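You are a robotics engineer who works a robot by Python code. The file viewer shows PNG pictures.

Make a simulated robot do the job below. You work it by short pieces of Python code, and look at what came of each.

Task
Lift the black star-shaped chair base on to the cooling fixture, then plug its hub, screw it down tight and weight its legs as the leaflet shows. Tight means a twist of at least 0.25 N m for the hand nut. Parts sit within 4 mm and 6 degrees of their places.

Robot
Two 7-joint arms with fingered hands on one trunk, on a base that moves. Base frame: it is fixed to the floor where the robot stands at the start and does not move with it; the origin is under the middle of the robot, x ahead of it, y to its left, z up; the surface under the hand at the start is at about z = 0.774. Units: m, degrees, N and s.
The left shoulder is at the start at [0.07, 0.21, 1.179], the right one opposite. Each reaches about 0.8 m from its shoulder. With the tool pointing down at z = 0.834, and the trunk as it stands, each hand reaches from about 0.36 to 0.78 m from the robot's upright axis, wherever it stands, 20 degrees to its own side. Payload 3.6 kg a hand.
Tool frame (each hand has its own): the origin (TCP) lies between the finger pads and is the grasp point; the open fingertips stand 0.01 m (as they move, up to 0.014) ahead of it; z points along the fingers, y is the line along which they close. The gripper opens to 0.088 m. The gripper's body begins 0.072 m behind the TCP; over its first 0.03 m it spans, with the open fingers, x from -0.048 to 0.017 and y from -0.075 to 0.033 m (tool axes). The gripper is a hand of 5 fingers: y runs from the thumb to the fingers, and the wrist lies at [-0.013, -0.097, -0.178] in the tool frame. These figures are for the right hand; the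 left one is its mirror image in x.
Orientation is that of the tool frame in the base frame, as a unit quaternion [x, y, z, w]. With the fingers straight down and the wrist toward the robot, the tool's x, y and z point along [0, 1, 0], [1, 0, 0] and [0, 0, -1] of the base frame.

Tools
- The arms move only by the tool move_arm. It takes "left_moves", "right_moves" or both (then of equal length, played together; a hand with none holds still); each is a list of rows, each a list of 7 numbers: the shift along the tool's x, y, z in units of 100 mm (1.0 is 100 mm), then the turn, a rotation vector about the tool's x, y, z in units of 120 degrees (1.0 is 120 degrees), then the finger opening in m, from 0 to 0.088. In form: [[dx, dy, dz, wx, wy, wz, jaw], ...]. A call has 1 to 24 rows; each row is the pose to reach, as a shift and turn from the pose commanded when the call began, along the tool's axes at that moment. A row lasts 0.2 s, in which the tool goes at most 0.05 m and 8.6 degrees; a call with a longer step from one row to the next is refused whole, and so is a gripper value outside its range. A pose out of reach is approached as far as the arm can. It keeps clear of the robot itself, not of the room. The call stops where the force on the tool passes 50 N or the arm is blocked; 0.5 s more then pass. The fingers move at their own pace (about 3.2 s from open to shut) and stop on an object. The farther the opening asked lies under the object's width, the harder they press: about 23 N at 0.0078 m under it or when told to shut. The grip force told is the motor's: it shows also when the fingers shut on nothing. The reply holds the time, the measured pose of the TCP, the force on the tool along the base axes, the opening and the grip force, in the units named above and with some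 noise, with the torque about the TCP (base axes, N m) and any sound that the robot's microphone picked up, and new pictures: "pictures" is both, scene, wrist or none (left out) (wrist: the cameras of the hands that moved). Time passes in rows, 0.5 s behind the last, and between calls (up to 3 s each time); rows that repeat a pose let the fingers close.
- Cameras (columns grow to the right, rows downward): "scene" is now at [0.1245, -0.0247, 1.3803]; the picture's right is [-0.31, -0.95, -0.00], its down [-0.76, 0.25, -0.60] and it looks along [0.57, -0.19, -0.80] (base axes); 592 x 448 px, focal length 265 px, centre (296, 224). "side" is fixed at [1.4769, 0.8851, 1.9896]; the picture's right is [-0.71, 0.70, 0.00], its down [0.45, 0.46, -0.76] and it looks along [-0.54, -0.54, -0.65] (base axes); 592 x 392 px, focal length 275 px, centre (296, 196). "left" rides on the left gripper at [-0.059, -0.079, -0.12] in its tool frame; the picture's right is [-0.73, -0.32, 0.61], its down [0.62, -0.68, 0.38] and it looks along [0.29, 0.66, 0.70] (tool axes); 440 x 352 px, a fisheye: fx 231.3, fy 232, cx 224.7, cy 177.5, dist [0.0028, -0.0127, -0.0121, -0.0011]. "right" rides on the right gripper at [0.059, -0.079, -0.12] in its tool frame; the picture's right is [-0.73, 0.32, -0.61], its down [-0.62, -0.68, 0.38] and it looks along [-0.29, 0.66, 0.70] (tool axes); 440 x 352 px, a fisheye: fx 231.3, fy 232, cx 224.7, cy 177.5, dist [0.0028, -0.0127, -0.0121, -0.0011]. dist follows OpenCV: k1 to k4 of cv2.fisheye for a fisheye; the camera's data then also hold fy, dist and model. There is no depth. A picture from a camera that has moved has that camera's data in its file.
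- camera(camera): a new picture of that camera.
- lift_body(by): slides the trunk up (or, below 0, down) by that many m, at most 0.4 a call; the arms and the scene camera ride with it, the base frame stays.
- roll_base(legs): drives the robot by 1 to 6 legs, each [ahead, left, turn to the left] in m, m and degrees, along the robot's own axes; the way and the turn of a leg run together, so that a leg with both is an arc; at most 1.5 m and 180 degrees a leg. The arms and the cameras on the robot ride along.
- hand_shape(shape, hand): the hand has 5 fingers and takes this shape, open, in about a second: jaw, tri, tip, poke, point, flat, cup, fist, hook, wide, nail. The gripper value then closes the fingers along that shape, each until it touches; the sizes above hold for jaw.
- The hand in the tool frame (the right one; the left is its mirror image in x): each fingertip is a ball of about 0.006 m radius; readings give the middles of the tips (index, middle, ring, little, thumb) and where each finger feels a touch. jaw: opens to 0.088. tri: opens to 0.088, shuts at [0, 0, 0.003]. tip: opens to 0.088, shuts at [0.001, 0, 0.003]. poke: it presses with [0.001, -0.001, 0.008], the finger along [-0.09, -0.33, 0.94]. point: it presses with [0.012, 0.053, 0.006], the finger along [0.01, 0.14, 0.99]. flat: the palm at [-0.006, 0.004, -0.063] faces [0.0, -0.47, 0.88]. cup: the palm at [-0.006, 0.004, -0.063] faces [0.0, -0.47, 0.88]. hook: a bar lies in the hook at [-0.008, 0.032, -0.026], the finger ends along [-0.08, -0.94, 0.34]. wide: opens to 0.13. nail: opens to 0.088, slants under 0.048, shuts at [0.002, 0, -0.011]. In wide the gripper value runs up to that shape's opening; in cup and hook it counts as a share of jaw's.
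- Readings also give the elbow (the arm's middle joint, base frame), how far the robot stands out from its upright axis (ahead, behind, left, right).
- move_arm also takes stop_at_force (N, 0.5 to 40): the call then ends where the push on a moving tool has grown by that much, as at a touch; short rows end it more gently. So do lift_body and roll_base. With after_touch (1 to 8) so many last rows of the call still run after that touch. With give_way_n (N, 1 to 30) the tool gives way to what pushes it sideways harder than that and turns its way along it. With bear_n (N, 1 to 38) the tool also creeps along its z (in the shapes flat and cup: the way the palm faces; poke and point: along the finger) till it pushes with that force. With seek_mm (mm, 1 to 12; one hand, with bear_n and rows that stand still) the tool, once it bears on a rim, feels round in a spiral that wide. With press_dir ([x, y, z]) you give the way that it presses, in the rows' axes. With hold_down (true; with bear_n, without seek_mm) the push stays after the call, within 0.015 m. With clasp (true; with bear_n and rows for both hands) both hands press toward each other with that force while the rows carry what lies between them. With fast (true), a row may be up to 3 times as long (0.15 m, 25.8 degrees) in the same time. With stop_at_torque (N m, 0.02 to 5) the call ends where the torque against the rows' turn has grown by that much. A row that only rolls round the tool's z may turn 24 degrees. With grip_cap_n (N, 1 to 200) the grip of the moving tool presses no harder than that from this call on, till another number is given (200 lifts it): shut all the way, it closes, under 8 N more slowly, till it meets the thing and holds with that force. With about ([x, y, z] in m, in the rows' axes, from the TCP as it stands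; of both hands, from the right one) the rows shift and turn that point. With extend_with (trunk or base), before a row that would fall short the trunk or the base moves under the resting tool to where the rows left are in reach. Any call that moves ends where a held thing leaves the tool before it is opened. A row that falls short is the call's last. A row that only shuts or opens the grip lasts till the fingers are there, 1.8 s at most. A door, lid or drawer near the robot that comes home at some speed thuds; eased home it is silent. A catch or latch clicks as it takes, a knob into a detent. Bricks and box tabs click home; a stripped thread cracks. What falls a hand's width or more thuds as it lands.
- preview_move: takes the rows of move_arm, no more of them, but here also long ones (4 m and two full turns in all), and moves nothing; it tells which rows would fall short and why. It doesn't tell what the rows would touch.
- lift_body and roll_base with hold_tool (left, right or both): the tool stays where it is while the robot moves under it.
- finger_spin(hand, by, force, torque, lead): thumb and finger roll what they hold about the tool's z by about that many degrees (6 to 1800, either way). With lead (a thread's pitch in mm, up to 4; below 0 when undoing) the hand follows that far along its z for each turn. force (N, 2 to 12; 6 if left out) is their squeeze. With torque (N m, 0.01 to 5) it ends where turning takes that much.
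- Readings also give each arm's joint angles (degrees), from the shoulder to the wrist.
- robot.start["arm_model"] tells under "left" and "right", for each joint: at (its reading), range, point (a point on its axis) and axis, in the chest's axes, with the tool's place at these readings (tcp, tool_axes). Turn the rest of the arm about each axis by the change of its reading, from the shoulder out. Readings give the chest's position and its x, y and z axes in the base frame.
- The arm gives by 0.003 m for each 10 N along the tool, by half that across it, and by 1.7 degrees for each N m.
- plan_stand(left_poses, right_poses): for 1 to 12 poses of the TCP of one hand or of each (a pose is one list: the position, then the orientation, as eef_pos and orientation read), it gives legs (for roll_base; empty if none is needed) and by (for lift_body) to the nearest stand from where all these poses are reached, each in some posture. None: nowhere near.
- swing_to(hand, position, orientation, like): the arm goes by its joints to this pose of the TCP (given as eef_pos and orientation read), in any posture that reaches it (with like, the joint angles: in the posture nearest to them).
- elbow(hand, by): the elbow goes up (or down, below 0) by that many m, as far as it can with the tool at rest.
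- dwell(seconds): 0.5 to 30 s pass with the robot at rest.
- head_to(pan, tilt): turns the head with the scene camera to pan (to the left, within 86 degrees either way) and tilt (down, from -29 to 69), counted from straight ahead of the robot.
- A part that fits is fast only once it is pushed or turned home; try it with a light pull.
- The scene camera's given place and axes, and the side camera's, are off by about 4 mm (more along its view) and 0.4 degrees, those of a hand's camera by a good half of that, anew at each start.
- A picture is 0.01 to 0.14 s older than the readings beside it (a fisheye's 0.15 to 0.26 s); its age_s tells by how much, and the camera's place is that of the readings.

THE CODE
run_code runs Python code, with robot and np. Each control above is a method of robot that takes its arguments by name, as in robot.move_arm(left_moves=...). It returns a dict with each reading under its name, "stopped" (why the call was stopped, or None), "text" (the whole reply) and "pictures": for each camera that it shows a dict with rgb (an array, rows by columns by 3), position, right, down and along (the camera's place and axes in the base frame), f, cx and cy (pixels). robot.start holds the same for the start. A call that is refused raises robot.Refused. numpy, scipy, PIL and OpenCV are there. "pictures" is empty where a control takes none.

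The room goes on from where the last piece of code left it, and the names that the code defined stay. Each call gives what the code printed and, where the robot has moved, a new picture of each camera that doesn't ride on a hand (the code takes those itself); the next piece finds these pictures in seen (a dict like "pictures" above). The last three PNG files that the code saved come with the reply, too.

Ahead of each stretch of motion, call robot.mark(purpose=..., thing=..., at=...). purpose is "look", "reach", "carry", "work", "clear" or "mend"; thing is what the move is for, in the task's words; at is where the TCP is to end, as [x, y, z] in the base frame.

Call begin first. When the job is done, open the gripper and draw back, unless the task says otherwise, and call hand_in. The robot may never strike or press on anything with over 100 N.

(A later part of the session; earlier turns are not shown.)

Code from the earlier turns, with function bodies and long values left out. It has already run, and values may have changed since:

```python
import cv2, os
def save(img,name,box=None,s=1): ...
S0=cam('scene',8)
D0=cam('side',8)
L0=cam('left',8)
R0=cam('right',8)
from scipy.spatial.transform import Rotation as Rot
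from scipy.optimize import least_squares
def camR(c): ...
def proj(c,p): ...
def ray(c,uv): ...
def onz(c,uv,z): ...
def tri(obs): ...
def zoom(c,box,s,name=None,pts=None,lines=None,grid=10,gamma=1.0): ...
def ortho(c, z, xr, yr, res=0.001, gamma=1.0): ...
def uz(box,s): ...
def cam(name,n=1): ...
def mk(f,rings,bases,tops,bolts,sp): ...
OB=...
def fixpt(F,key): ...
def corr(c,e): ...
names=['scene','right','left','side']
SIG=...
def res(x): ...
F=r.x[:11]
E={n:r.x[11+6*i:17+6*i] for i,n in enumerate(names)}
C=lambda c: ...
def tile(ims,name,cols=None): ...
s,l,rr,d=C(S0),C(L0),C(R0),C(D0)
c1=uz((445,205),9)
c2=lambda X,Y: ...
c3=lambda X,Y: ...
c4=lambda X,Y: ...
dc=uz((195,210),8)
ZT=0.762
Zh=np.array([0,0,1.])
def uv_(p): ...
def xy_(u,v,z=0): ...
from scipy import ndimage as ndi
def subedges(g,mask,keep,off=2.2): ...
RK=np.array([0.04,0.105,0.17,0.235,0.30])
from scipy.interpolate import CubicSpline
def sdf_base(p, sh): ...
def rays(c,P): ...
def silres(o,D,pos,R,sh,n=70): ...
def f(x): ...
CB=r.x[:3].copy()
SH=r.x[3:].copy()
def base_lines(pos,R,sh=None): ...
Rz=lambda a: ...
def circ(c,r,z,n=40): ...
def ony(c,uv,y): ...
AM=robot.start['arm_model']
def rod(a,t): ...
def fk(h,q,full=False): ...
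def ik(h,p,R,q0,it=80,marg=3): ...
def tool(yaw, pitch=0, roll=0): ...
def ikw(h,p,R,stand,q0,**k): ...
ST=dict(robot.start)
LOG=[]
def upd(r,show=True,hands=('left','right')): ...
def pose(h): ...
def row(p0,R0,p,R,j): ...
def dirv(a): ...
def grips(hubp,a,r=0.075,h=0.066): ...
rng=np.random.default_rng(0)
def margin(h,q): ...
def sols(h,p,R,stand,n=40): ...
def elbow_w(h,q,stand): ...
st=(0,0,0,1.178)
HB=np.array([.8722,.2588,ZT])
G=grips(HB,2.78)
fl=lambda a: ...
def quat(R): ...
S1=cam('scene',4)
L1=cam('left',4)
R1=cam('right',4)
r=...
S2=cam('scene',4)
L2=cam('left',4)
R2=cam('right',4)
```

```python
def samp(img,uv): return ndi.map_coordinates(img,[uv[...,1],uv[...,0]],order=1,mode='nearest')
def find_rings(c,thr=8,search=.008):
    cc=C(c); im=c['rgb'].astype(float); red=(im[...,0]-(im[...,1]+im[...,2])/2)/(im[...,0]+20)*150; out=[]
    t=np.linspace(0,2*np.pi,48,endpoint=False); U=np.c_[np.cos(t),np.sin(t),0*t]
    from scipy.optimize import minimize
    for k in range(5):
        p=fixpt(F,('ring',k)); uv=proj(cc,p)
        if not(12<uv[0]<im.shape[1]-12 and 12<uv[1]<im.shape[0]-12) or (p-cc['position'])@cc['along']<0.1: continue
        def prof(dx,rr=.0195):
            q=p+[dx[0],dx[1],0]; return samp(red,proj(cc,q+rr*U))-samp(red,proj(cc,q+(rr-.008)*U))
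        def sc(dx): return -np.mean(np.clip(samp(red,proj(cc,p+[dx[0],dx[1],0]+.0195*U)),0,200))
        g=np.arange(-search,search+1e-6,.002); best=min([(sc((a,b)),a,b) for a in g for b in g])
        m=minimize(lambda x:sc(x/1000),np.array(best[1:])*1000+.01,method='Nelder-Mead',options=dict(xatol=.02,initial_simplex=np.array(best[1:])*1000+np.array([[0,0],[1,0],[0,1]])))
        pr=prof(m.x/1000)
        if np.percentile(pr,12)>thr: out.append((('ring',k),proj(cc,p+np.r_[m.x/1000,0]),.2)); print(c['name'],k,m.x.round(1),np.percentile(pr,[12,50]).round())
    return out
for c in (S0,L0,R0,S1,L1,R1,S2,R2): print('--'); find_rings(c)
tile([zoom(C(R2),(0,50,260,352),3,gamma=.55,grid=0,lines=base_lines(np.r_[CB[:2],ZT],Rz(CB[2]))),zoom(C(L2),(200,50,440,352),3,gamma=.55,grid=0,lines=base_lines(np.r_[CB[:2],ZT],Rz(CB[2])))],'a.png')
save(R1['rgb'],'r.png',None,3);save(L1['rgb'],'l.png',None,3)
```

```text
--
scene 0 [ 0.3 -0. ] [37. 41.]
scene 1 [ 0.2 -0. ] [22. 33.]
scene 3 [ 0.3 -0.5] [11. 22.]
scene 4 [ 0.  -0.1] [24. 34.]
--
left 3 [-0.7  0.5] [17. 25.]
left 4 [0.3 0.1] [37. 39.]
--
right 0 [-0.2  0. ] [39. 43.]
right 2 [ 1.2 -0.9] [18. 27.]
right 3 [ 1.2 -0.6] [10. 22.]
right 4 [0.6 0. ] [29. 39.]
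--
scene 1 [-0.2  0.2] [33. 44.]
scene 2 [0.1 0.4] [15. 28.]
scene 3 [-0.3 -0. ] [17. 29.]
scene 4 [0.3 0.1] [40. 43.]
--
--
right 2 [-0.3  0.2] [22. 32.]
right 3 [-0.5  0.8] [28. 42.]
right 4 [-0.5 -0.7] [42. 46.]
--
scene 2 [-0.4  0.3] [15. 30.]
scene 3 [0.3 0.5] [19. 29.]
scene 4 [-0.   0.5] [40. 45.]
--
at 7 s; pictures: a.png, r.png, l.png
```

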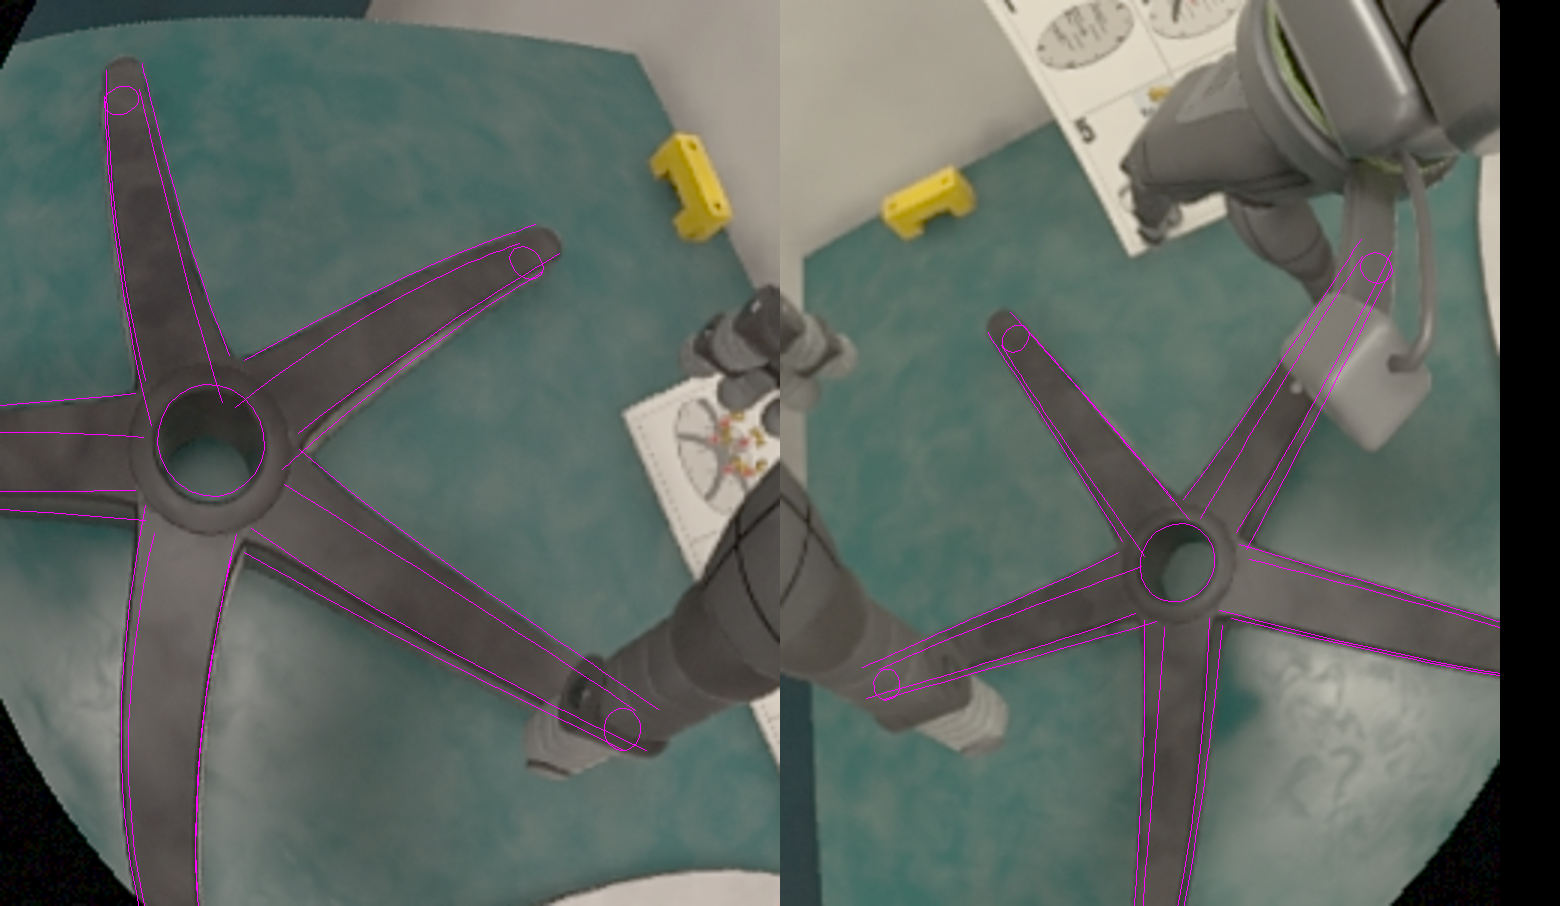

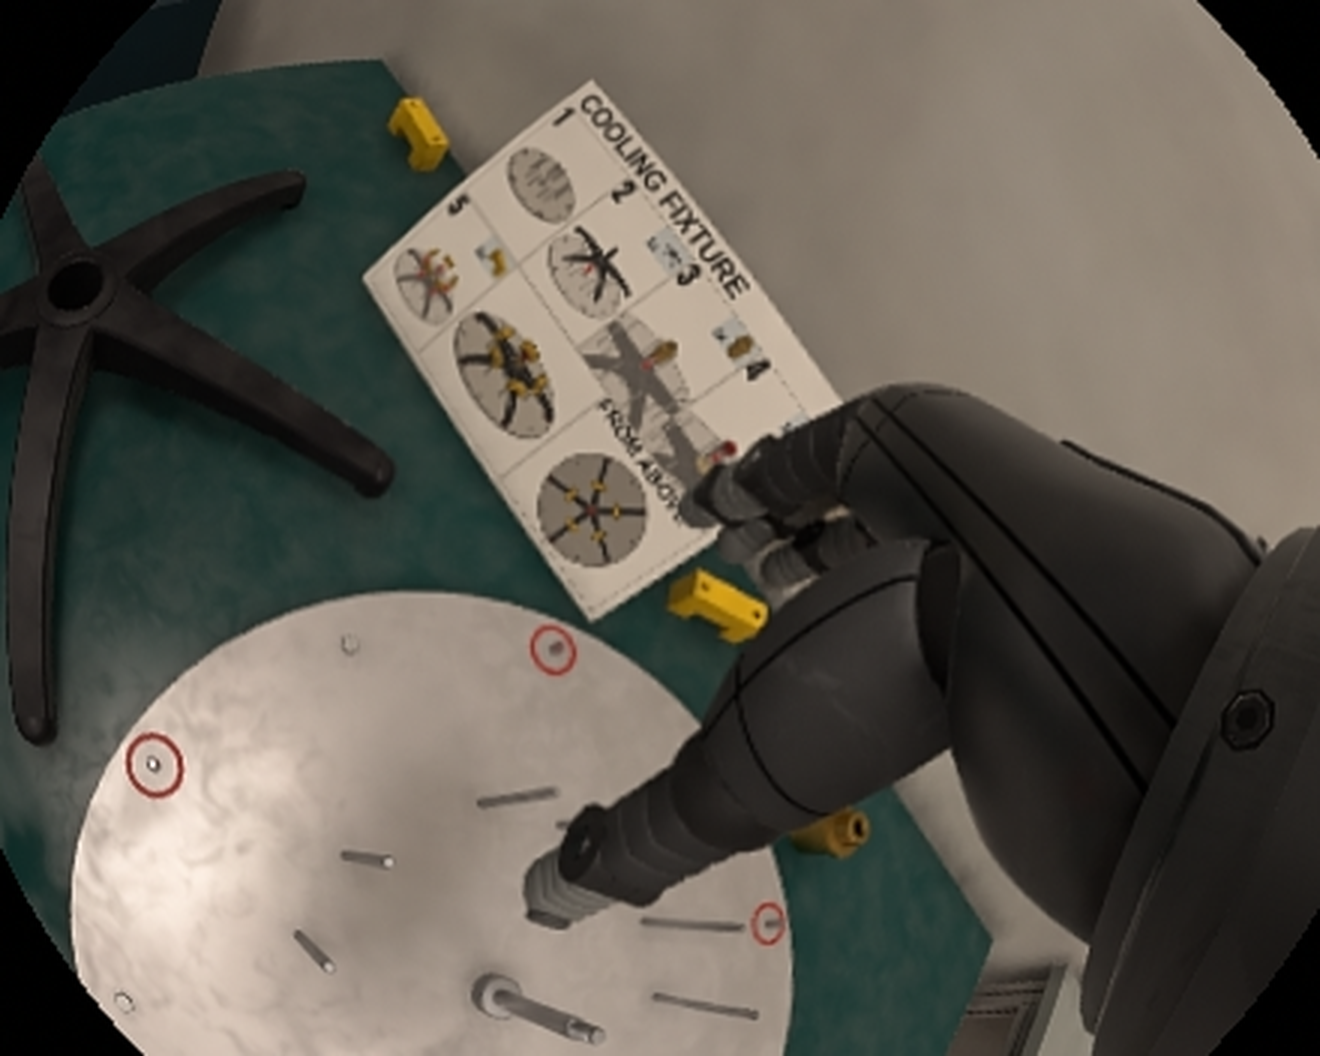

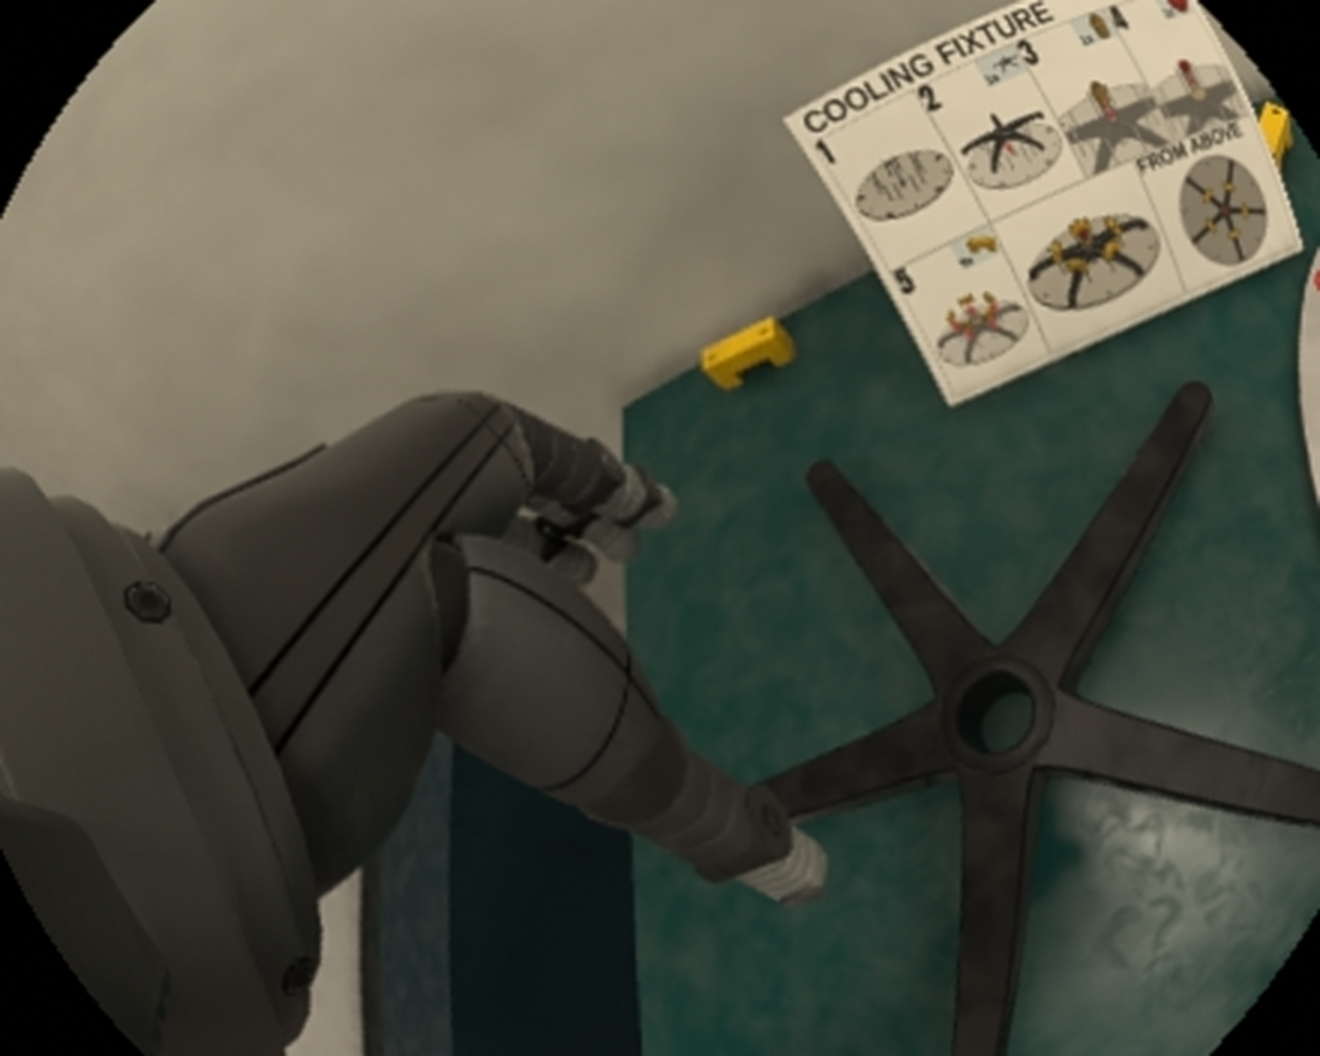

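```python
def sdf_base(p,sh):
    top=CubicSpline(RK,sh[0:5]); bot=CubicSpline(RK,sh[5:10]); w0,w1,Rl,rb,hb,cr0,cr=sh[10:17]
    a=np.arctan2(p[...,1],p[...,0]); r=np.hypot(p[...,0],p[...,1]); a=(a+np.pi/5)%(2*np.pi/5)-np.pi/5
    x=r*np.cos(a); y=np.abs(r*np.sin(a)); z=p[...,2]; xc=np.clip(x,0.03,0.3)
    hw=w0+(w1-w0)*(xc-0.04)/0.26
    rb_=lambda q1,q2,c:np.hypot(np.maximum(q1+c,0),np.maximum(q2+c,0))+np.minimum(np.maximum(q1+c,q2+c),0)-c
    d1=np.maximum.reduce([rb_(y-hw,z-top(xc),cr0),bot(xc)-z,x-Rl])
    d2=np.maximum(rb_(np.hypot(x-Rl,y)-rb,z-hb,cr),-z)
    return np.minimum(d1,d2)
if len(SH)==15: SH=np.r_[SH,.004,.007]; SH[10]+=.001
def base_mask(c,pos,R,sh,ss=3):
    H,W=c['rgb'].shape[:2]; m=np.zeros((H*ss,W*ss),np.uint8)
    top=CubicSpline(RK,sh[0:5]); bot=CubicSpline(RK,sh[5:10]); w0,w1,Rl,rb,hb,c0,c1=sh[10:17]
    x=np.linspace(0,Rl,31); xc=np.clip(x,.03,.3); hw=w0+(w1-w0)*(xc-0.04)/0.26; t=np.linspace(0,2*np.pi,25)
    sec=np.stack([np.c_[x,sg*(hw-dy),zz] for sg in(-1,1) for dy,zz in[(0,bot(xc)),(0,top(xc)-.6*c0),(.6*c0,top(xc))]],1)
    parts=[sec[i:i+2].reshape(-1,3) for i in range(len(x)-1)]+[np.concatenate([np.c_[Rl+r_*np.cos(t),r_*np.sin(t),0*t+z_] for r_,z_ in[(rb,0),(rb,hb-.6*c1),(rb-.6*c1,hb)]])]
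    for k in range(5):
        Rk=R@Rz(72*k)
        for P_ in parts:
            w=P_@Rk.T+pos; dd=w-c['position']
            if ((dd@c['along'])/np.linalg.norm(dd,axis=1)).min()<.25: continue
            uv=((proj(c,w)+.5)*ss-.5)
            cv2.fillConvexPoly(m,cv2.convexHull((uv*16).astype(np.int32)),255,shift=4)
    return cv2.resize(m,(W,H),interpolation=cv2.INTER_AREA)/255.
def valid(c,P,b=4):
    H,W=c['rgb'].shape[:2]; k=(P[:,0]>b)&(P[:,0]<W-1-b)&(P[:,1]>b)&(P[:,1]<H-1-b)
    if c.get('model')=='fisheye': k&=np.hypot(P[:,0]-c['cx'],P[:,1]-c['cy'])<240
    return k
def base_edges(c,cc,pos,R,sh,off=3.):
    m=base_mask(cc,pos,R,sh); cs,_=cv2.findContours((m>.5).astype(np.uint8),cv2.RETR_LIST,cv2.CHAIN_APPROX_NONE)
    if not cs: return np.zeros((0,2))
    P=np.concatenate([x[:,0,:] for x in cs]); P=P[valid(c,P,off+1)]
    gy,gx=np.gradient(ndi.gaussian_filter(m,1.2)); n=-np.stack([gx[P[:,1],P[:,0]],gy[P[:,1],P[:,0]]],1); n/=np.linalg.norm(n,axis=1,keepdims=True)+1e-9
    P=P+n*(m[P[:,1],P[:,0]]-.5)[:,None]
    im=c['rgb'].astype(float); g=im[...,1]-im[...,0]; Lm=im.mean(2); ts=np.linspace(-off,off,int(off*10)+1); out=[]
    Q=P[:,None]+ts[None,:,None]*n[:,None]; Gs=samp(g,Q); Ls=samp(Lm,Q); Cs=samp(im.max(2)-im.min(2),Q)
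    for p,nn,gv,lv,cv in zip(P,n,Gs,Ls,Cs):
        if gv[0]>3 or lv[0]>85: continue
        if gv[-1]-gv[0]>10 and gv[-1]>6: v=gv
        elif lv[-1]-lv[0]>45 and cv[-1]<45: v=lv
        else: continue
        mm=(v[0]+v[-1])/2; i=np.where((v[:-1]-mm)*(v[1:]-mm)<0)[0]
        if len(i)==1: i=i[0]; out.append(p+(ts[i]+(mm-v[i])/(v[i+1]-v[i])*(ts[1]-ts[0]))*nn)
    return np.array(out).reshape(-1,2)
def camrays(c,P):
    if c.get('model')=='fisheye':
        x=(P[:,0]-c['cx'])/c['f']; y=(P[:,1]-c['cy'])/c['fy']; td=np.hypot(x,y); k=c['dist']; th=td.copy()
        for _ in range(30): th=td/(1+k[0]*th**2+k[1]*th**4+k[2]*th**6+k[3]*th**8)
        return np.c_[x/td*np.sin(th),y/td*np.sin(th),np.cos(th)]
    D=np.c_[(P[:,0]-c['cx'])/c['f'],(P[:,1]-c['cy'])/c['f'],np.ones(len(P))]; return D/np.linalg.norm(D,axis=1,keepdims=True)
def tstar(cc,Dc,pos,R,sh,n=70):
    o2=(cc['position']-pos)@R; D2=Dc@camR(cc).T@R; zs=np.linspace(-0.004,0.108,n)
    t=(zs[None]-o2[2])/D2[:,2:3]; v=sdf_base(o2+t[...,None]*D2[:,None],sh); i=v.argmin(1)
    zz=zs[i][:,None]+np.linspace(-1,1,15)[None]*(zs[1]-zs[0]); t=(zz-o2[2])/D2[:,2:3]
    j=sdf_base(o2+t[...,None]*D2[:,None],sh).argmin(1); return t[np.arange(len(j)),j]
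DT=np.linspace(-.005,.005,21)
def silr(cc,Dc,t,pos,R,sh):
    o2=(cc['position']-pos)@R; D2=Dc@camR(cc).T@R
    return sdf_base(o2+(t[:,None]+DT)[...,None]*D2[:,None],sh).min(1)/t*cc['f']
import io,contextlib,time
views=[S0,R0,L0,D0,S1,L1,R1,S2,R2]
FO={id(c):list(ob) for c,ob in OB}
with contextlib.redirect_stdout(io.StringIO()):
    for c in (S1,R1,S2): FO[id(c)]=find_rings(c)
PN=np.array([.0003]*3+[.0008]*3)
t0=time.time()
x=np.r_[F,np.concatenate([E[n] for n in names]),CB,ZT,SH,0.]
for it in range(2):
    Ee={n:x[11+6*i:17+6*i] for i,n in enumerate(names)}; pos=np.r_[x[35:37],x[38]]; R=Rz(x[37]); sh=x[39:56]
    ED=[]
    for c in views:
        cc=corr(c,Ee[c['name']]); Pp=base_edges(c,cc,pos,R,sh)[::3]; Dc=camrays(c,Pp); ED.append((Dc,tstar(cc,Dc,pos,R,sh)))
    def res(x):
        Ee={n:x[11+6*i:17+6*i] for i,n in enumerate(names)}; pos=np.r_[x[35:37],x[38]]; R=Rz(x[37]); sh=x[39:56]; r=[]
        for c,(Dc,t) in zip(views,ED):
            cc=corr(c,Ee[c['name']]); ob=FO.get(id(c),[])
            if ob: r.append(((proj(cc,np.array([fixpt(x[:11],o[0]) for o in ob]))-np.array([o[1] for o in ob]))/np.array([o[2] for o in ob])[:,None]).ravel()*1.5)
            r.append((silr(cc,Dc,t,pos,R,sh)-x[56])/.5)
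        for n in names: r.append(Ee[n]/SIG[n])
        r.append([(x[2]-.774)/.001,(x[38]-.762)/.003,(x[4]-sh[12])/.0005])
        return np.concatenate(r)
    r=least_squares(res,x,x_scale='jac',loss='cauchy',f_scale=2,max_nfev=12); x=r.x
    print(time.time()-t0,r.cost,len(r.fun),np.median(np.abs(r.fun)))
sd=np.sqrt(np.diag(np.linalg.pinv(r.jac.T@r.jac)))
print(x[:11],sd[:11]); print(x[11:35].reshape(4,6)); print(sd[11:35].reshape(4,6)); print(x[35:]); print(sd[35:])
```

```text
4.977087020874023 247.2649533496662 2155 0.2655702421615926
8.299121379852295 275.5320823664646 2177 0.2744450172609798
[  0.6672  -0.3193   0.7741 159.7272   0.2978   0.1499   0.036    0.1278   0.2898   0.0035   0.1577] [0.0008 0.0007 0.0008 0.0268 0.0002 0.0002 0.0002 0.0004 0.0003 0.0005 0.0009]
[[ 0.0073 -0.0032  0.002  -0.0087 -0.0045  0.0038]
 [ 0.0026  0.0007  0.0054 -0.0071 -0.     -0.0003]
 [ 0.0004  0.0003 -0.0026  0.0004  0.0003 -0.0007]
 [-0.0047  0.0015  0.0013  0.0008 -0.0016  0.0012]]
[[0.0007 0.0008 0.0008 0.0005 0.0004 0.0003]
 [0.0007 0.0008 0.0009 0.0006 0.0007 0.0004]
 [0.0008 0.0008 0.0009 0.0008 0.0008 0.0006]
 [0.0023 0.0018 0.001  0.0011 0.0012 0.0013]]
[     0.8733      0.255       2.6813      0.7614      0.1029      0.0891      0.0774      0.0603      0.0385      0.0386      0.0481      0.0432
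      0.029       0.0049      0.0242      0.0163      0.2979      0.0167      0.0326      0.009  -62998.6772     -0.3099]
[0.0007 0.0007 0.0213 0.0009 0.001  0.001  0.001  0.001  0.0011 0.0006 0.0004 0.0004 0.0004 0.0011 0.0002 0.0002 0.0002 0.0002 0.0005 0.0014 0.
 0.0537]
at 7 s; pictures: none, as the robot has not moved
```

```python
x=np.r_[F,np.concatenate([E[n] for n in names]),CB,ZT,SH,0.,np.zeros(6*len(views))]
for it in range(2):
    Ee={n:x[11+6*i:17+6*i] for i,n in enumerate(names)}; pos=np.r_[x[35:37],x[38]]; R=Rz(x[37]); sh=x[39:56]
    ED=[]
    for j,c in enumerate(views):
        cc=corr(c,Ee[c['name']]+x[57+6*j:63+6*j]); Pp=base_edges(c,cc,pos,R,sh)[::3]; Dc=camrays(c,Pp); ED.append((Dc,tstar(cc,Dc,pos,R,sh)))
    def res(x):
        Ee={n:x[11+6*i:17+6*i] for i,n in enumerate(names)}; pos=np.r_[x[35:37],x[38]]; R=Rz(x[37]); sh=x[39:56]; r=[]
        for j,(c,(Dc,t)) in enumerate(zip(views,ED)):
            cc=corr(c,Ee[c['name']]+x[57+6*j:63+6*j]); ob=FO.get(id(c),[]); r.append(x[57+6*j:63+6*j]/PN)
            if ob: r.append(((proj(cc,np.array([fixpt(x[:11],o[0]) for o in ob]))-np.array([o[1] for o in ob]))/np.array([o[2] for o in ob])[:,None]).ravel()*1.5)
            r.append((silr(cc,Dc,t,pos,R,sh)-x[56])/.6)
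        for n in names: r.append(Ee[n]/SIG[n])
        r.append([(x[2]-.774)/.001,(x[38]-.762)/.003,(x[4]-sh[12])/.0005,(sh[15]-.005)/.002,(sh[16]-.008)/.002,x[56]/.1])
        return np.concatenate(r)
    r=least_squares(res,x,x_scale='jac',loss='cauchy',f_scale=2,max_nfev=8); x=r.x
    print(r.cost,len(r.fun),np.median(np.abs(r.fun)))
sd=np.sqrt(np.diag(np.linalg.pinv(r.jac.T@r.jac)))
print(x[:11],sd[:11]); print(x[11:35].reshape(4,6)); print(x[35:57]); print(sd[35:57])
F=x[:11].copy(); E={n:x[11+6*i:17+6*i].copy() for i,n in enumerate(names)}; CB=x[35:38].copy(); ZT=x[38]; SH=x[39:56].copy(); EB=x[56]
XG=x[:35].copy(); COV=np.linalg.pinv(r.jac.T@r.jac)[:35,:35]
def ease(t): return (1-np.cos(np.pi*t))/2
def bez(ps,s):
    ps=[np.array(p,float) for p in ps]
    while len(ps)>1: ps=[a*(1-s)+b*s for a,b in zip(ps[:-1],ps[1:])]
    return ps[0]
def rint(R0,R1,s): return R0@Rot.from_rotvec(Rot.from_matrix(R0.T@R1).as_rotvec()*s).as_matrix()
def path(h,ps,R1,jaw,n=None,rot_end=1.0,rot_start=0.,vmax=.042,start=None):
    p0,R0=pose(h); ps=[p0]+list(ps); R1=R0 if R1 is None else R1
    ss=np.linspace(0,1,200); pts=np.array([bez(ps,s) for s in ss]); L=np.r_[0,np.cumsum(np.linalg.norm(np.diff(pts,axis=0),axis=1))]+ss*1e-9
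    for N in ([n] if n else range(2,60)):
        rows=[];Rs=[R0];Ps=[p0]
        for i in range(1,N+1):
            t=i/N; e=.7*ease(t)+.3*t; p=bez(ps,np.interp(e*L[-1],L,ss)); tt=np.clip((t-rot_start)/(rot_end-rot_start),0,1); R=rint(R0,R1,.6*ease(tt)+.4*tt)
            rows.append(row(p0,R0,p,R,jaw)); Rs.append(R); Ps.append(p)
        if np.linalg.norm(np.diff(Ps,axis=0),axis=1).max()<=vmax and max(np.degrees(Rot.from_matrix(a.T@b).magnitude()) for a,b in zip(Rs[:-1],Rs[1:]))<=8.2: break
    return rows
HB=np.r_[CB[:2],ZT]; G=grips(HB,CB[2],.076,.064)
rowsL=path('left',[G['left'][0]+[0,.01,.3],G['left'][0]+[0,0,.2],G['left'][0]+[0,0,.055]],G['left'][1],.072,n=12,rot_end=.8)
rowsR=path('right',[G['right'][0]+[0,-.02,.16],G['right'][0]+[0,0,.1],G['right'][0]+[0,0,.055]],G['right'][1],.072,n=12,rot_end=.8)
print(robot.preview_move(left_moves=rowsL,right_moves=rowsR)['text'])
```

```text
171.66581918679677 2212 0.20572034024519426
185.14127244238512 2221 0.21921141561602142
[  0.6682  -0.3176   0.7737 159.7678   0.2981   0.1502   0.0361   0.1276   0.2901   0.0034   0.1575] [0.0014 0.0012 0.0009 0.0544 0.0002 0.0002 0.0002 0.0004 0.0003 0.0004 0.001 ]
[[ 0.0058 -0.0025  0.0016 -0.0079 -0.0052  0.0035]
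 [ 0.0009  0.0001  0.0048 -0.0044  0.0012  0.0004]
 [-0.0005 -0.     -0.0012 -0.0016 -0.001  -0.    ]
 [-0.0031 -0.0003 -0.0015 -0.0007 -0.0019 -0.0001]]
[ 0.8735  0.2572  2.7395  0.7618  0.1018  0.088   0.0764  0.0594  0.0378  0.0395  0.0478  0.0434  0.0291  0.0045  0.024   0.016   0.2982  0.0162
  0.0362  0.0075  0.0076 -0.2436]
[0.0013 0.0012 0.0547 0.0009 0.0011 0.0011 0.0011 0.0011 0.0012 0.0006 0.0004 0.0004 0.0004 0.0011 0.0002 0.0002 0.0003 0.0003 0.0013 0.0015 0.0018
 0.0651]
every row is in reach
left fingertips at the last pose, as now bent (base frame): [[0.938, 0.312, 0.88], [0.942, 0.326, 0.879], [0.946, 0.339, 0.882], [0.948, 0.352, 0.898], [0.844, 0.343, 0.881]]
right fingertips at the last pose, as now bent (base frame): [[0.946, 0.207, 0.878], [0.952, 0.194, 0.877], [0.957, 0.181, 0.88], [0.959, 0.168, 0.896], [0.855, 0.167, 0.879]]
at 7 s; pictures: scene, side
```

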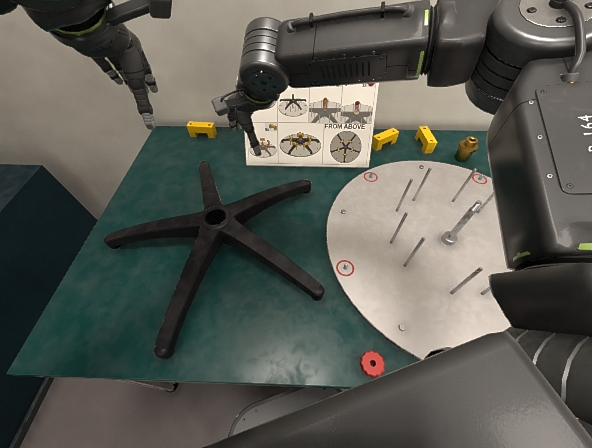

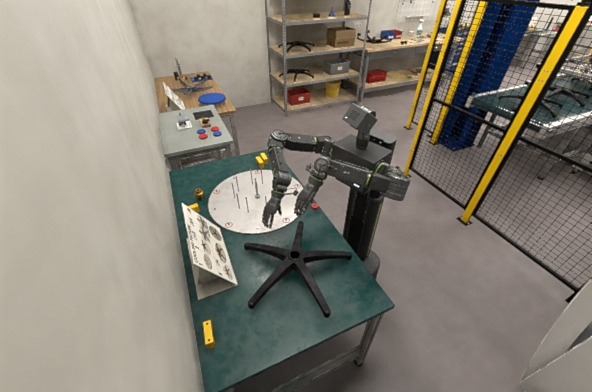

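```python
def brief(r,hands):
    print('t',r['clock'],'stopped:',r['stopped'],'chest',r.get('chest position'))
    for h in hands:
        p,R=pose(h); print(' ',h,p,'yaw %.2f'%np.degrees(np.arctan2(R[1,1],R[0,1])),'z',R[:,2].round(3),'F',r[h+'_contact_force'],'T',r[h+'_wrist_torque'],'open',r[h+'_opening'],'grip',r[h+'_grip_force'],'q',r[h+'_joint angles'])
    for k in r:
        if k not in robot.start: print('  ',k,':',r[k])
def mv(left=None,right=None,**k):
    a={}
    if left is not None: a['left_moves']=left
    if right is not None: a['right_moves']=right
    r=upd(robot.move_arm(**a,**k),False); brief(r,[h for h,v in(('left',left),('right',right)) if v is not None]); return r
r=mv(rowsL,rowsR)
S3=cam('scene',4); L3=cam('left',4); R3=cam('right',4)
BL=base_lines(HB,Rz(CB[2]))
def tips(h):
    p,R=pose(h); return np.array(ST[h+'_fingertips'])@R.T+p
TP=np.r_[tips('left'),tips('right')]
zoom(C(L3),(0,0,440,352),3,'l.png',gamma=.6,grid=0,lines=BL,pts=TP); zoom(C(R3),(0,0,440,352),3,'r.png',gamma=.6,grid=0,lines=BL,pts=TP)
```

```text
t 10.7 stopped: None chest [0.3019, 0.223, 1.1798]
  left [0.8914 0.3295 0.8827] yaw -15.27 z [ 0.     0.003 -1.   ] F [-0.4, 0.1, 0.4] T [0.01, 0.04, 0.02] open 0.0712 grip 0.1 q [93.1, 33.9, -116.0, 94.2, 53.2, -43.9, 67.1]
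  right [0.9018 0.1852 0.8793] yaw 20.94 z [-0.002 -0.006 -1.   ] F [0.3, -0.5, 0.0] T [0.0, -0.02, 0.03] open 0.071 grip 0.1 q [92.9, 22.0, -116.7, 85.8, 58.0, -41.6, 64.0]
   left joints allow a turn about the tool's z of : [20.0, -100.0]
   right joints allow a turn about the tool's z of : [90.0, -20.0]
at 11 s; pictures: scene, side, l.png, r.png
```

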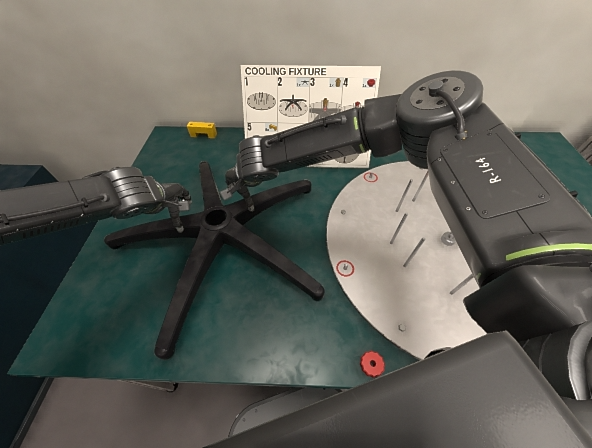

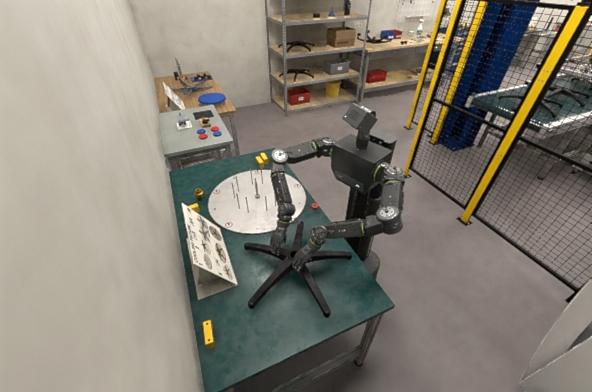

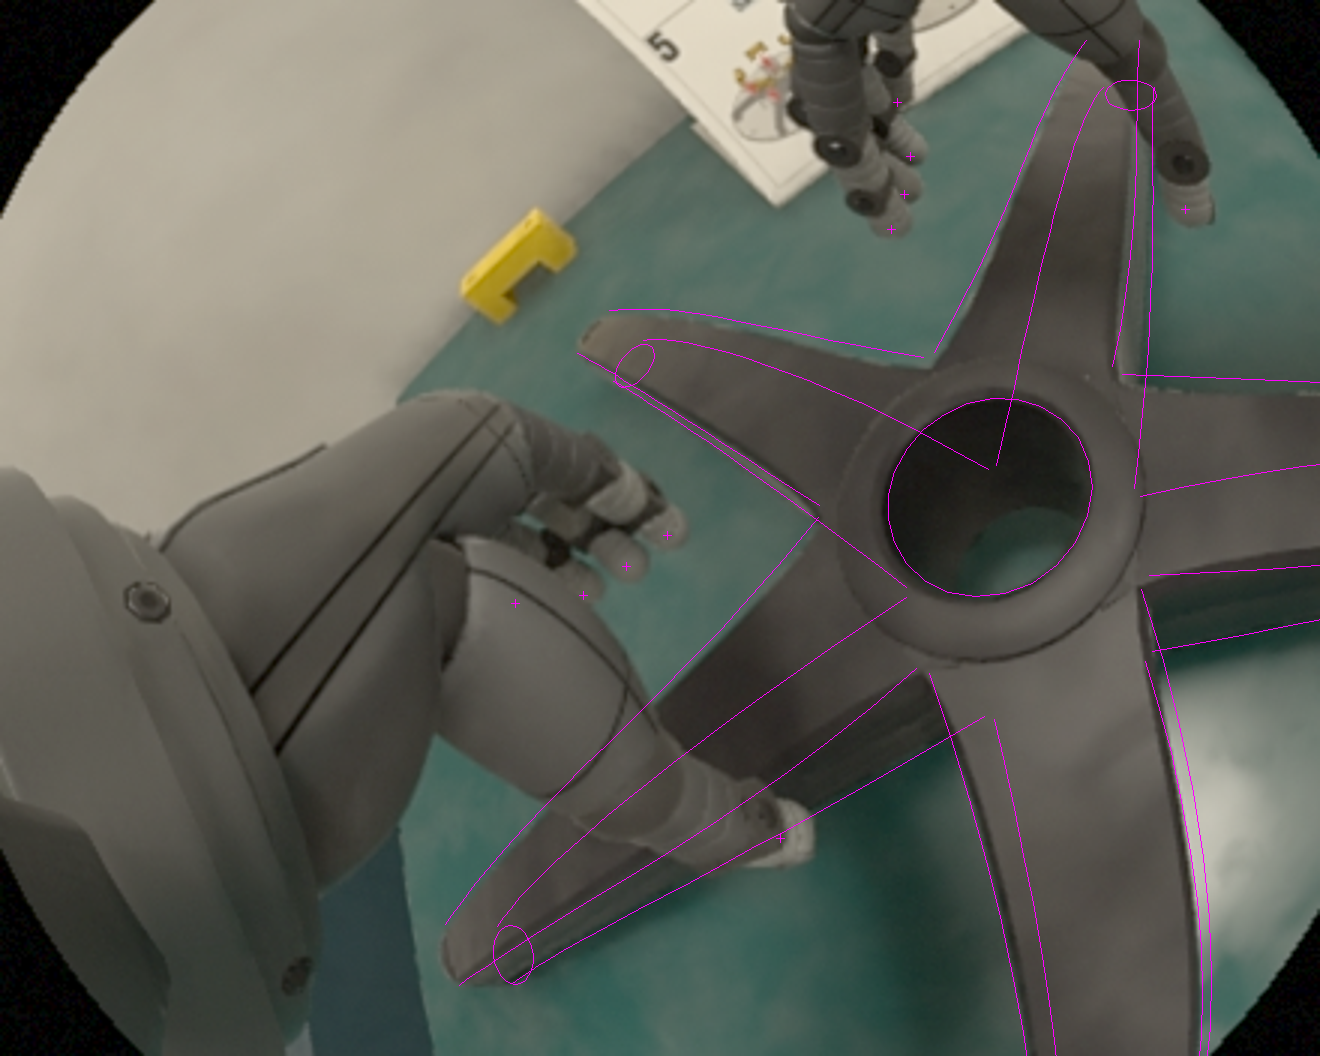

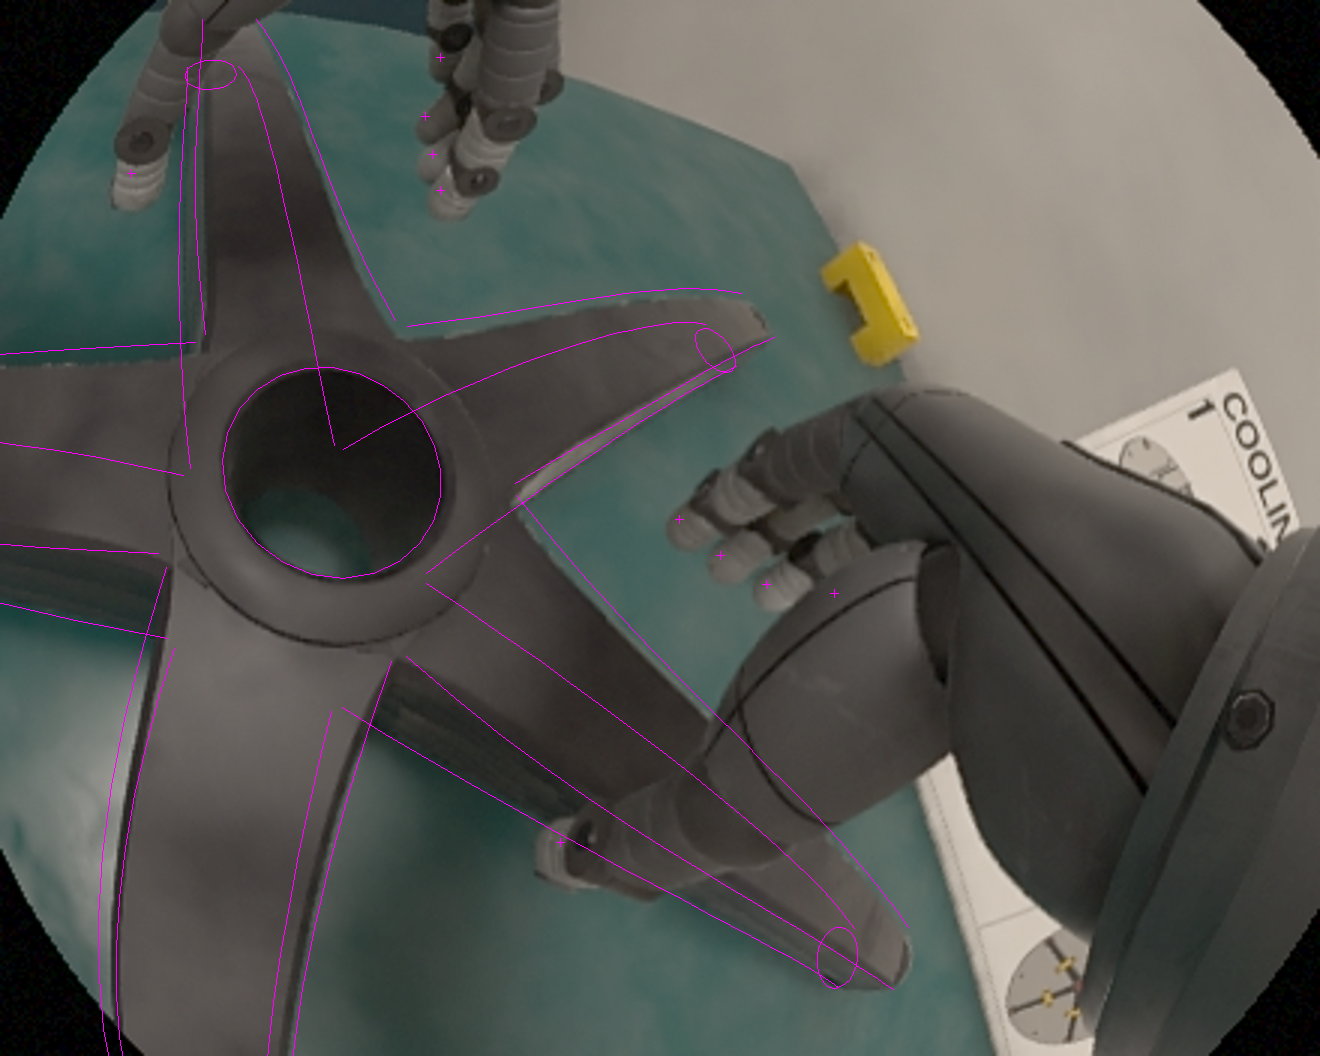

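```python
views+= [L3,R3]; x=np.r_[x,np.zeros(12)]
for it in range(2):
    Ee={n:x[11+6*i:17+6*i] for i,n in enumerate(names)}; pos=np.r_[x[35:37],x[38]]; R=Rz(x[37]); sh=x[39:56]
    ED=[]
    for j,c in enumerate(views):
        cc=corr(c,Ee[c['name']]+x[57+6*j:63+6*j]); Pp=base_edges(c,cc,pos,R,sh)[::3]; Dc=camrays(c,Pp); ED.append((Dc,tstar(cc,Dc,pos,R,sh)))
    r=least_squares(res,x,x_scale='jac',loss='cauchy',f_scale=2,max_nfev=8); x=r.x
    print(r.cost,len(r.fun),np.median(np.abs(r.fun)))
sd=np.sqrt(np.diag(np.linalg.pinv(r.jac.T@r.jac)))
print(x[:11],sd[:11]); print(x[11:35].reshape(4,6)); print(x[35:57]); print(sd[35:57]); print(x[57:].reshape(-1,6)*1000)
F=x[:11].copy(); E={n:x[11+6*i:17+6*i].copy() for i,n in enumerate(names)}; CB=x[35:38].copy(); ZT=x[38]; SH=x[39:56].copy(); EB=x[56]
XG=x[:35].copy(); COV=np.linalg.pinv(r.jac.T@r.jac)[:35,:35]
```

```text
264.6003130507494 2627 0.23483563269712704
264.5976818744104 2633 0.2308684306610785
[  0.6699  -0.3173   0.7738 159.7734   0.298    0.1501   0.0361   0.1274   0.29     0.0034   0.1573] [0.0012 0.001  0.0008 0.0497 0.0002 0.0002 0.0002 0.0004 0.0003 0.0004 0.001 ]
[[ 0.0053 -0.0039  0.0028 -0.008  -0.0054  0.0035]
 [ 0.0006 -0.0005  0.0058 -0.0032  0.0023  0.0007]
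 [-0.0001 -0.0009  0.0002 -0.0023 -0.0016 -0.0001]
 [-0.0034  0.0005 -0.0009 -0.0008 -0.0024  0.0002]]
[ 0.8751  0.2573  2.7493  0.762   0.1012  0.0877  0.0762  0.0588  0.0376  0.0382  0.0475  0.0431  0.0287  0.004   0.0237  0.016   0.298   0.0164
  0.0361  0.0064  0.0079 -0.2295]
[0.001  0.001  0.049  0.0009 0.0008 0.0008 0.0008 0.0008 0.0008 0.0007 0.0004 0.0004 0.0004 0.0011 0.0001 0.0002 0.0002 0.0002 0.001  0.0011 0.0015
 0.0387]
[[-0.0419 -0.0138  0.1112 -0.3802  0.0131 -0.0743]
 [ 0.0023  0.2062  0.0517 -0.5766 -0.3829 -1.5766]
 [-0.1948 -0.168  -0.0825  1.7485 -0.4452 -0.4757]
 [-0.0308  0.006   0.0046 -0.0287 -0.0639  0.0123]
 [ 0.014   0.0037 -0.0488  0.109  -0.0528  0.085 ]
 [-0.0929  0.2058  0.0913 -1.0196 -0.5006  0.432 ]
 [ 0.1438 -0.0032 -0.3171 -0.0137  0.1606  0.257 ]
 [ 0.0527 -0.0258 -0.063   0.137  -0.0835  0.1011]
 [ 0.1191 -0.2218  0.6902  0.1337  0.6085  0.4587]
 [ 0.565  -0.0464  0.0525 -0.1537  2.1435  0.033 ]
 [-0.2274  0.0094 -0.0974  0.2502 -0.4403  0.1804]]
at 11 s; pictures: none, as the robot has not moved
```

```python
HB=np.r_[CB[:2],ZT]; G=grips(HB,CB[2],.076,.065)
rows={h:path(h,[G[h][0]+[0,0,.03],G[h][0]],G[h][1],.066,n=5) for h in G}
r=mv(rows['left'],rows['right'])
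print(G['left'][0],G['right'][0])
if r['stopped'] is None and max(np.linalg.norm(r[h+'_contact_force']) for h in G)<4:
    rows={h:[row(*pose(h),*G[h],0.)]*2 for h in G}
    r=mv(rows['left'],rows['right']); print(r['text'])
S4=cam('scene',4); L4=cam('left',4); R4=cam('right',4)
BL=base_lines(HB,Rz(CB[2])); TP=np.r_[tips('left'),tips('right')]
zoom(C(L4),(0,0,440,352),3,'l.png',gamma=.6,grid=0,pts=TP); zoom(C(R4),(0,0,440,352),3,'r.png',gamma=.6,grid=0,pts=TP)
```

```text
t 12.1 stopped: None chest [0.3033, 0.2226, 1.1763]
  left [0.8961 0.3308 0.8282] yaw -15.37 z [ 0.     0.003 -1.   ] F [0.0, 0.5, 0.8] T [-0.02, 0.0, 0.0] open 0.0646 grip 0.0 q [86.8, 31.4, -117.2, 88.2, 47.4, -39.4, 69.7]
  right [0.9031 0.1859 0.8268] yaw 20.78 z [ 0.006 -0.002 -1.   ] F [0.1, -0.2, 0.6] T [-0.01, -0.04, 0.01] open 0.0638 grip 0.1 q [86.0, 20.4, -116.7, 81.0, 51.0, -38.4, 66.8]
   left joints allow a turn about the tool's z of : [20.0, -100.0]
   right joints allow a turn about the tool's z of : [90.0, -20.0]
[0.8951 0.3306 0.827 ] [0.902  0.1862 0.827 ]
t 13.1 stopped: None chest [0.3037, 0.2226, 1.1763]
  left [0.8961 0.3321 0.8259] yaw -15.44 z [-0.004 -0.008 -1.   ] F [2.4, -0.6, 1.0] T [-0.02, -0.01, -0.01] open 0.0472 grip 12.0 q [86.6, 31.7, -117.1, 88.2, 47.5, -39.0, 69.7]
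  right [0.9011 0.1864 0.8274] yaw 20.94 z [-0.002  0.001 -1.   ] F [1.8, 1.3, -0.2] T [0.01, -0.01, 0.03] open 0.0455 grip 20.0 q [86.2, 20.3, -116.7, 80.8, 52.1, -38.3, 66.0]
   left_touch : [None, [0.0091, 0.023, 0.004], [0.023, 0.022, -0.0007], None, None]
   right_touch : [[0.005, 0.0254, 0.003], [-0.009, 0.0232, 0.0049], [-0.0228, 0.0228, 0.001], [-0.0349, 0.0212, -0.0102], [-0.0004, -0.0238, 0.0034]]
   left joints allow a turn about the tool's z of : [20.0, -100.0]
   right joints allow a turn about the tool's z of : [90.0, -20.0]
clock: 13.1
left_eef_pos: [0.8961, 0.3321, 0.8259]
left_orientation: [0.796, 0.606, -0.004, 0.002]
left_contact_force: [2.4, -0.6, 1.0]
left_wrist_torque: [-0.02, -0.01, -0.01]
left_opening: 0.0472
left_grip_force: 12.0
left_shape: jaw
left_fingertips: [[-0.0045, 0.0287, 0.0032], [0.0095, 0.0274, 0.0036], [0.0237, 0.0265, 0.0005], [0.0355, 0.0256, -0.0094], [0.0001, -0.0326, 0.0019]]
left_touch: [-, [0.0091, 0.023, 0.004], [0.023, 0.022, -0.0007], -, -]
left_joint angles: [86.6, 31.7, -117.1, 88.2, 47.5, -39.0, 69.7]
left_elbow: [0.6429, 0.571, 1.1458]
right_eef_pos: [0.9011, 0.1864, 0.8274]
right_orientation: [0.567, 0.824, 0.0, -0.001]
right_contact_force: [1.8, 1.3, -0.2]
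right_wrist_torque: [0.01, -0.01, 0.03]
right_opening: 0.0455
right_grip_force: 20.0
right_shape: jaw
right_fingertips: [[0.0053, 0.0296, 0.0027], [-0.0089, 0.0292, 0.004], [-0.0227, 0.0265, -0.0005], [-0.0362, 0.0261, -0.0109], [-0.0004, -0.0288, 0.0027]]
right_touch: [[0.005, 0.0254, 0.003], [-0.009, 0.0232, 0.0049], [-0.0228, 0.0228, 0.001], [-0.0349, 0.0212, -0.0102], [-0.0004, -0.0238, 0.0034]]
right_joint angles: [86.2, 20.3, -116.7, 80.8, 52.1, -38.3, 66.0]
right_elbow: [0.6633, -0.0701, 1.1457]
left joints allow a turn about the tool's z of: [20.0, -100.0]
right joints allow a turn about the tool's z of: [90.0, -20.0]
trunk travel left (down, up): [-0.715, 0.225]
robot x, y, heading: [0.2978, 0.2205, -0.2]
stands out: [0.663, 0.267, 0.427, 0.368]
chest position: [0.3037, 0.2226, 1.1763]
chest axes: [[1.0, -0.0035, -0.0041], [0.0035, 1.0, -0.0003], [0.0041, 0.0003, 1.0]]
head pan, tilt: [-18.1, 52.9]
at 13 s; pictures: scene, side, l.png, r.png
```

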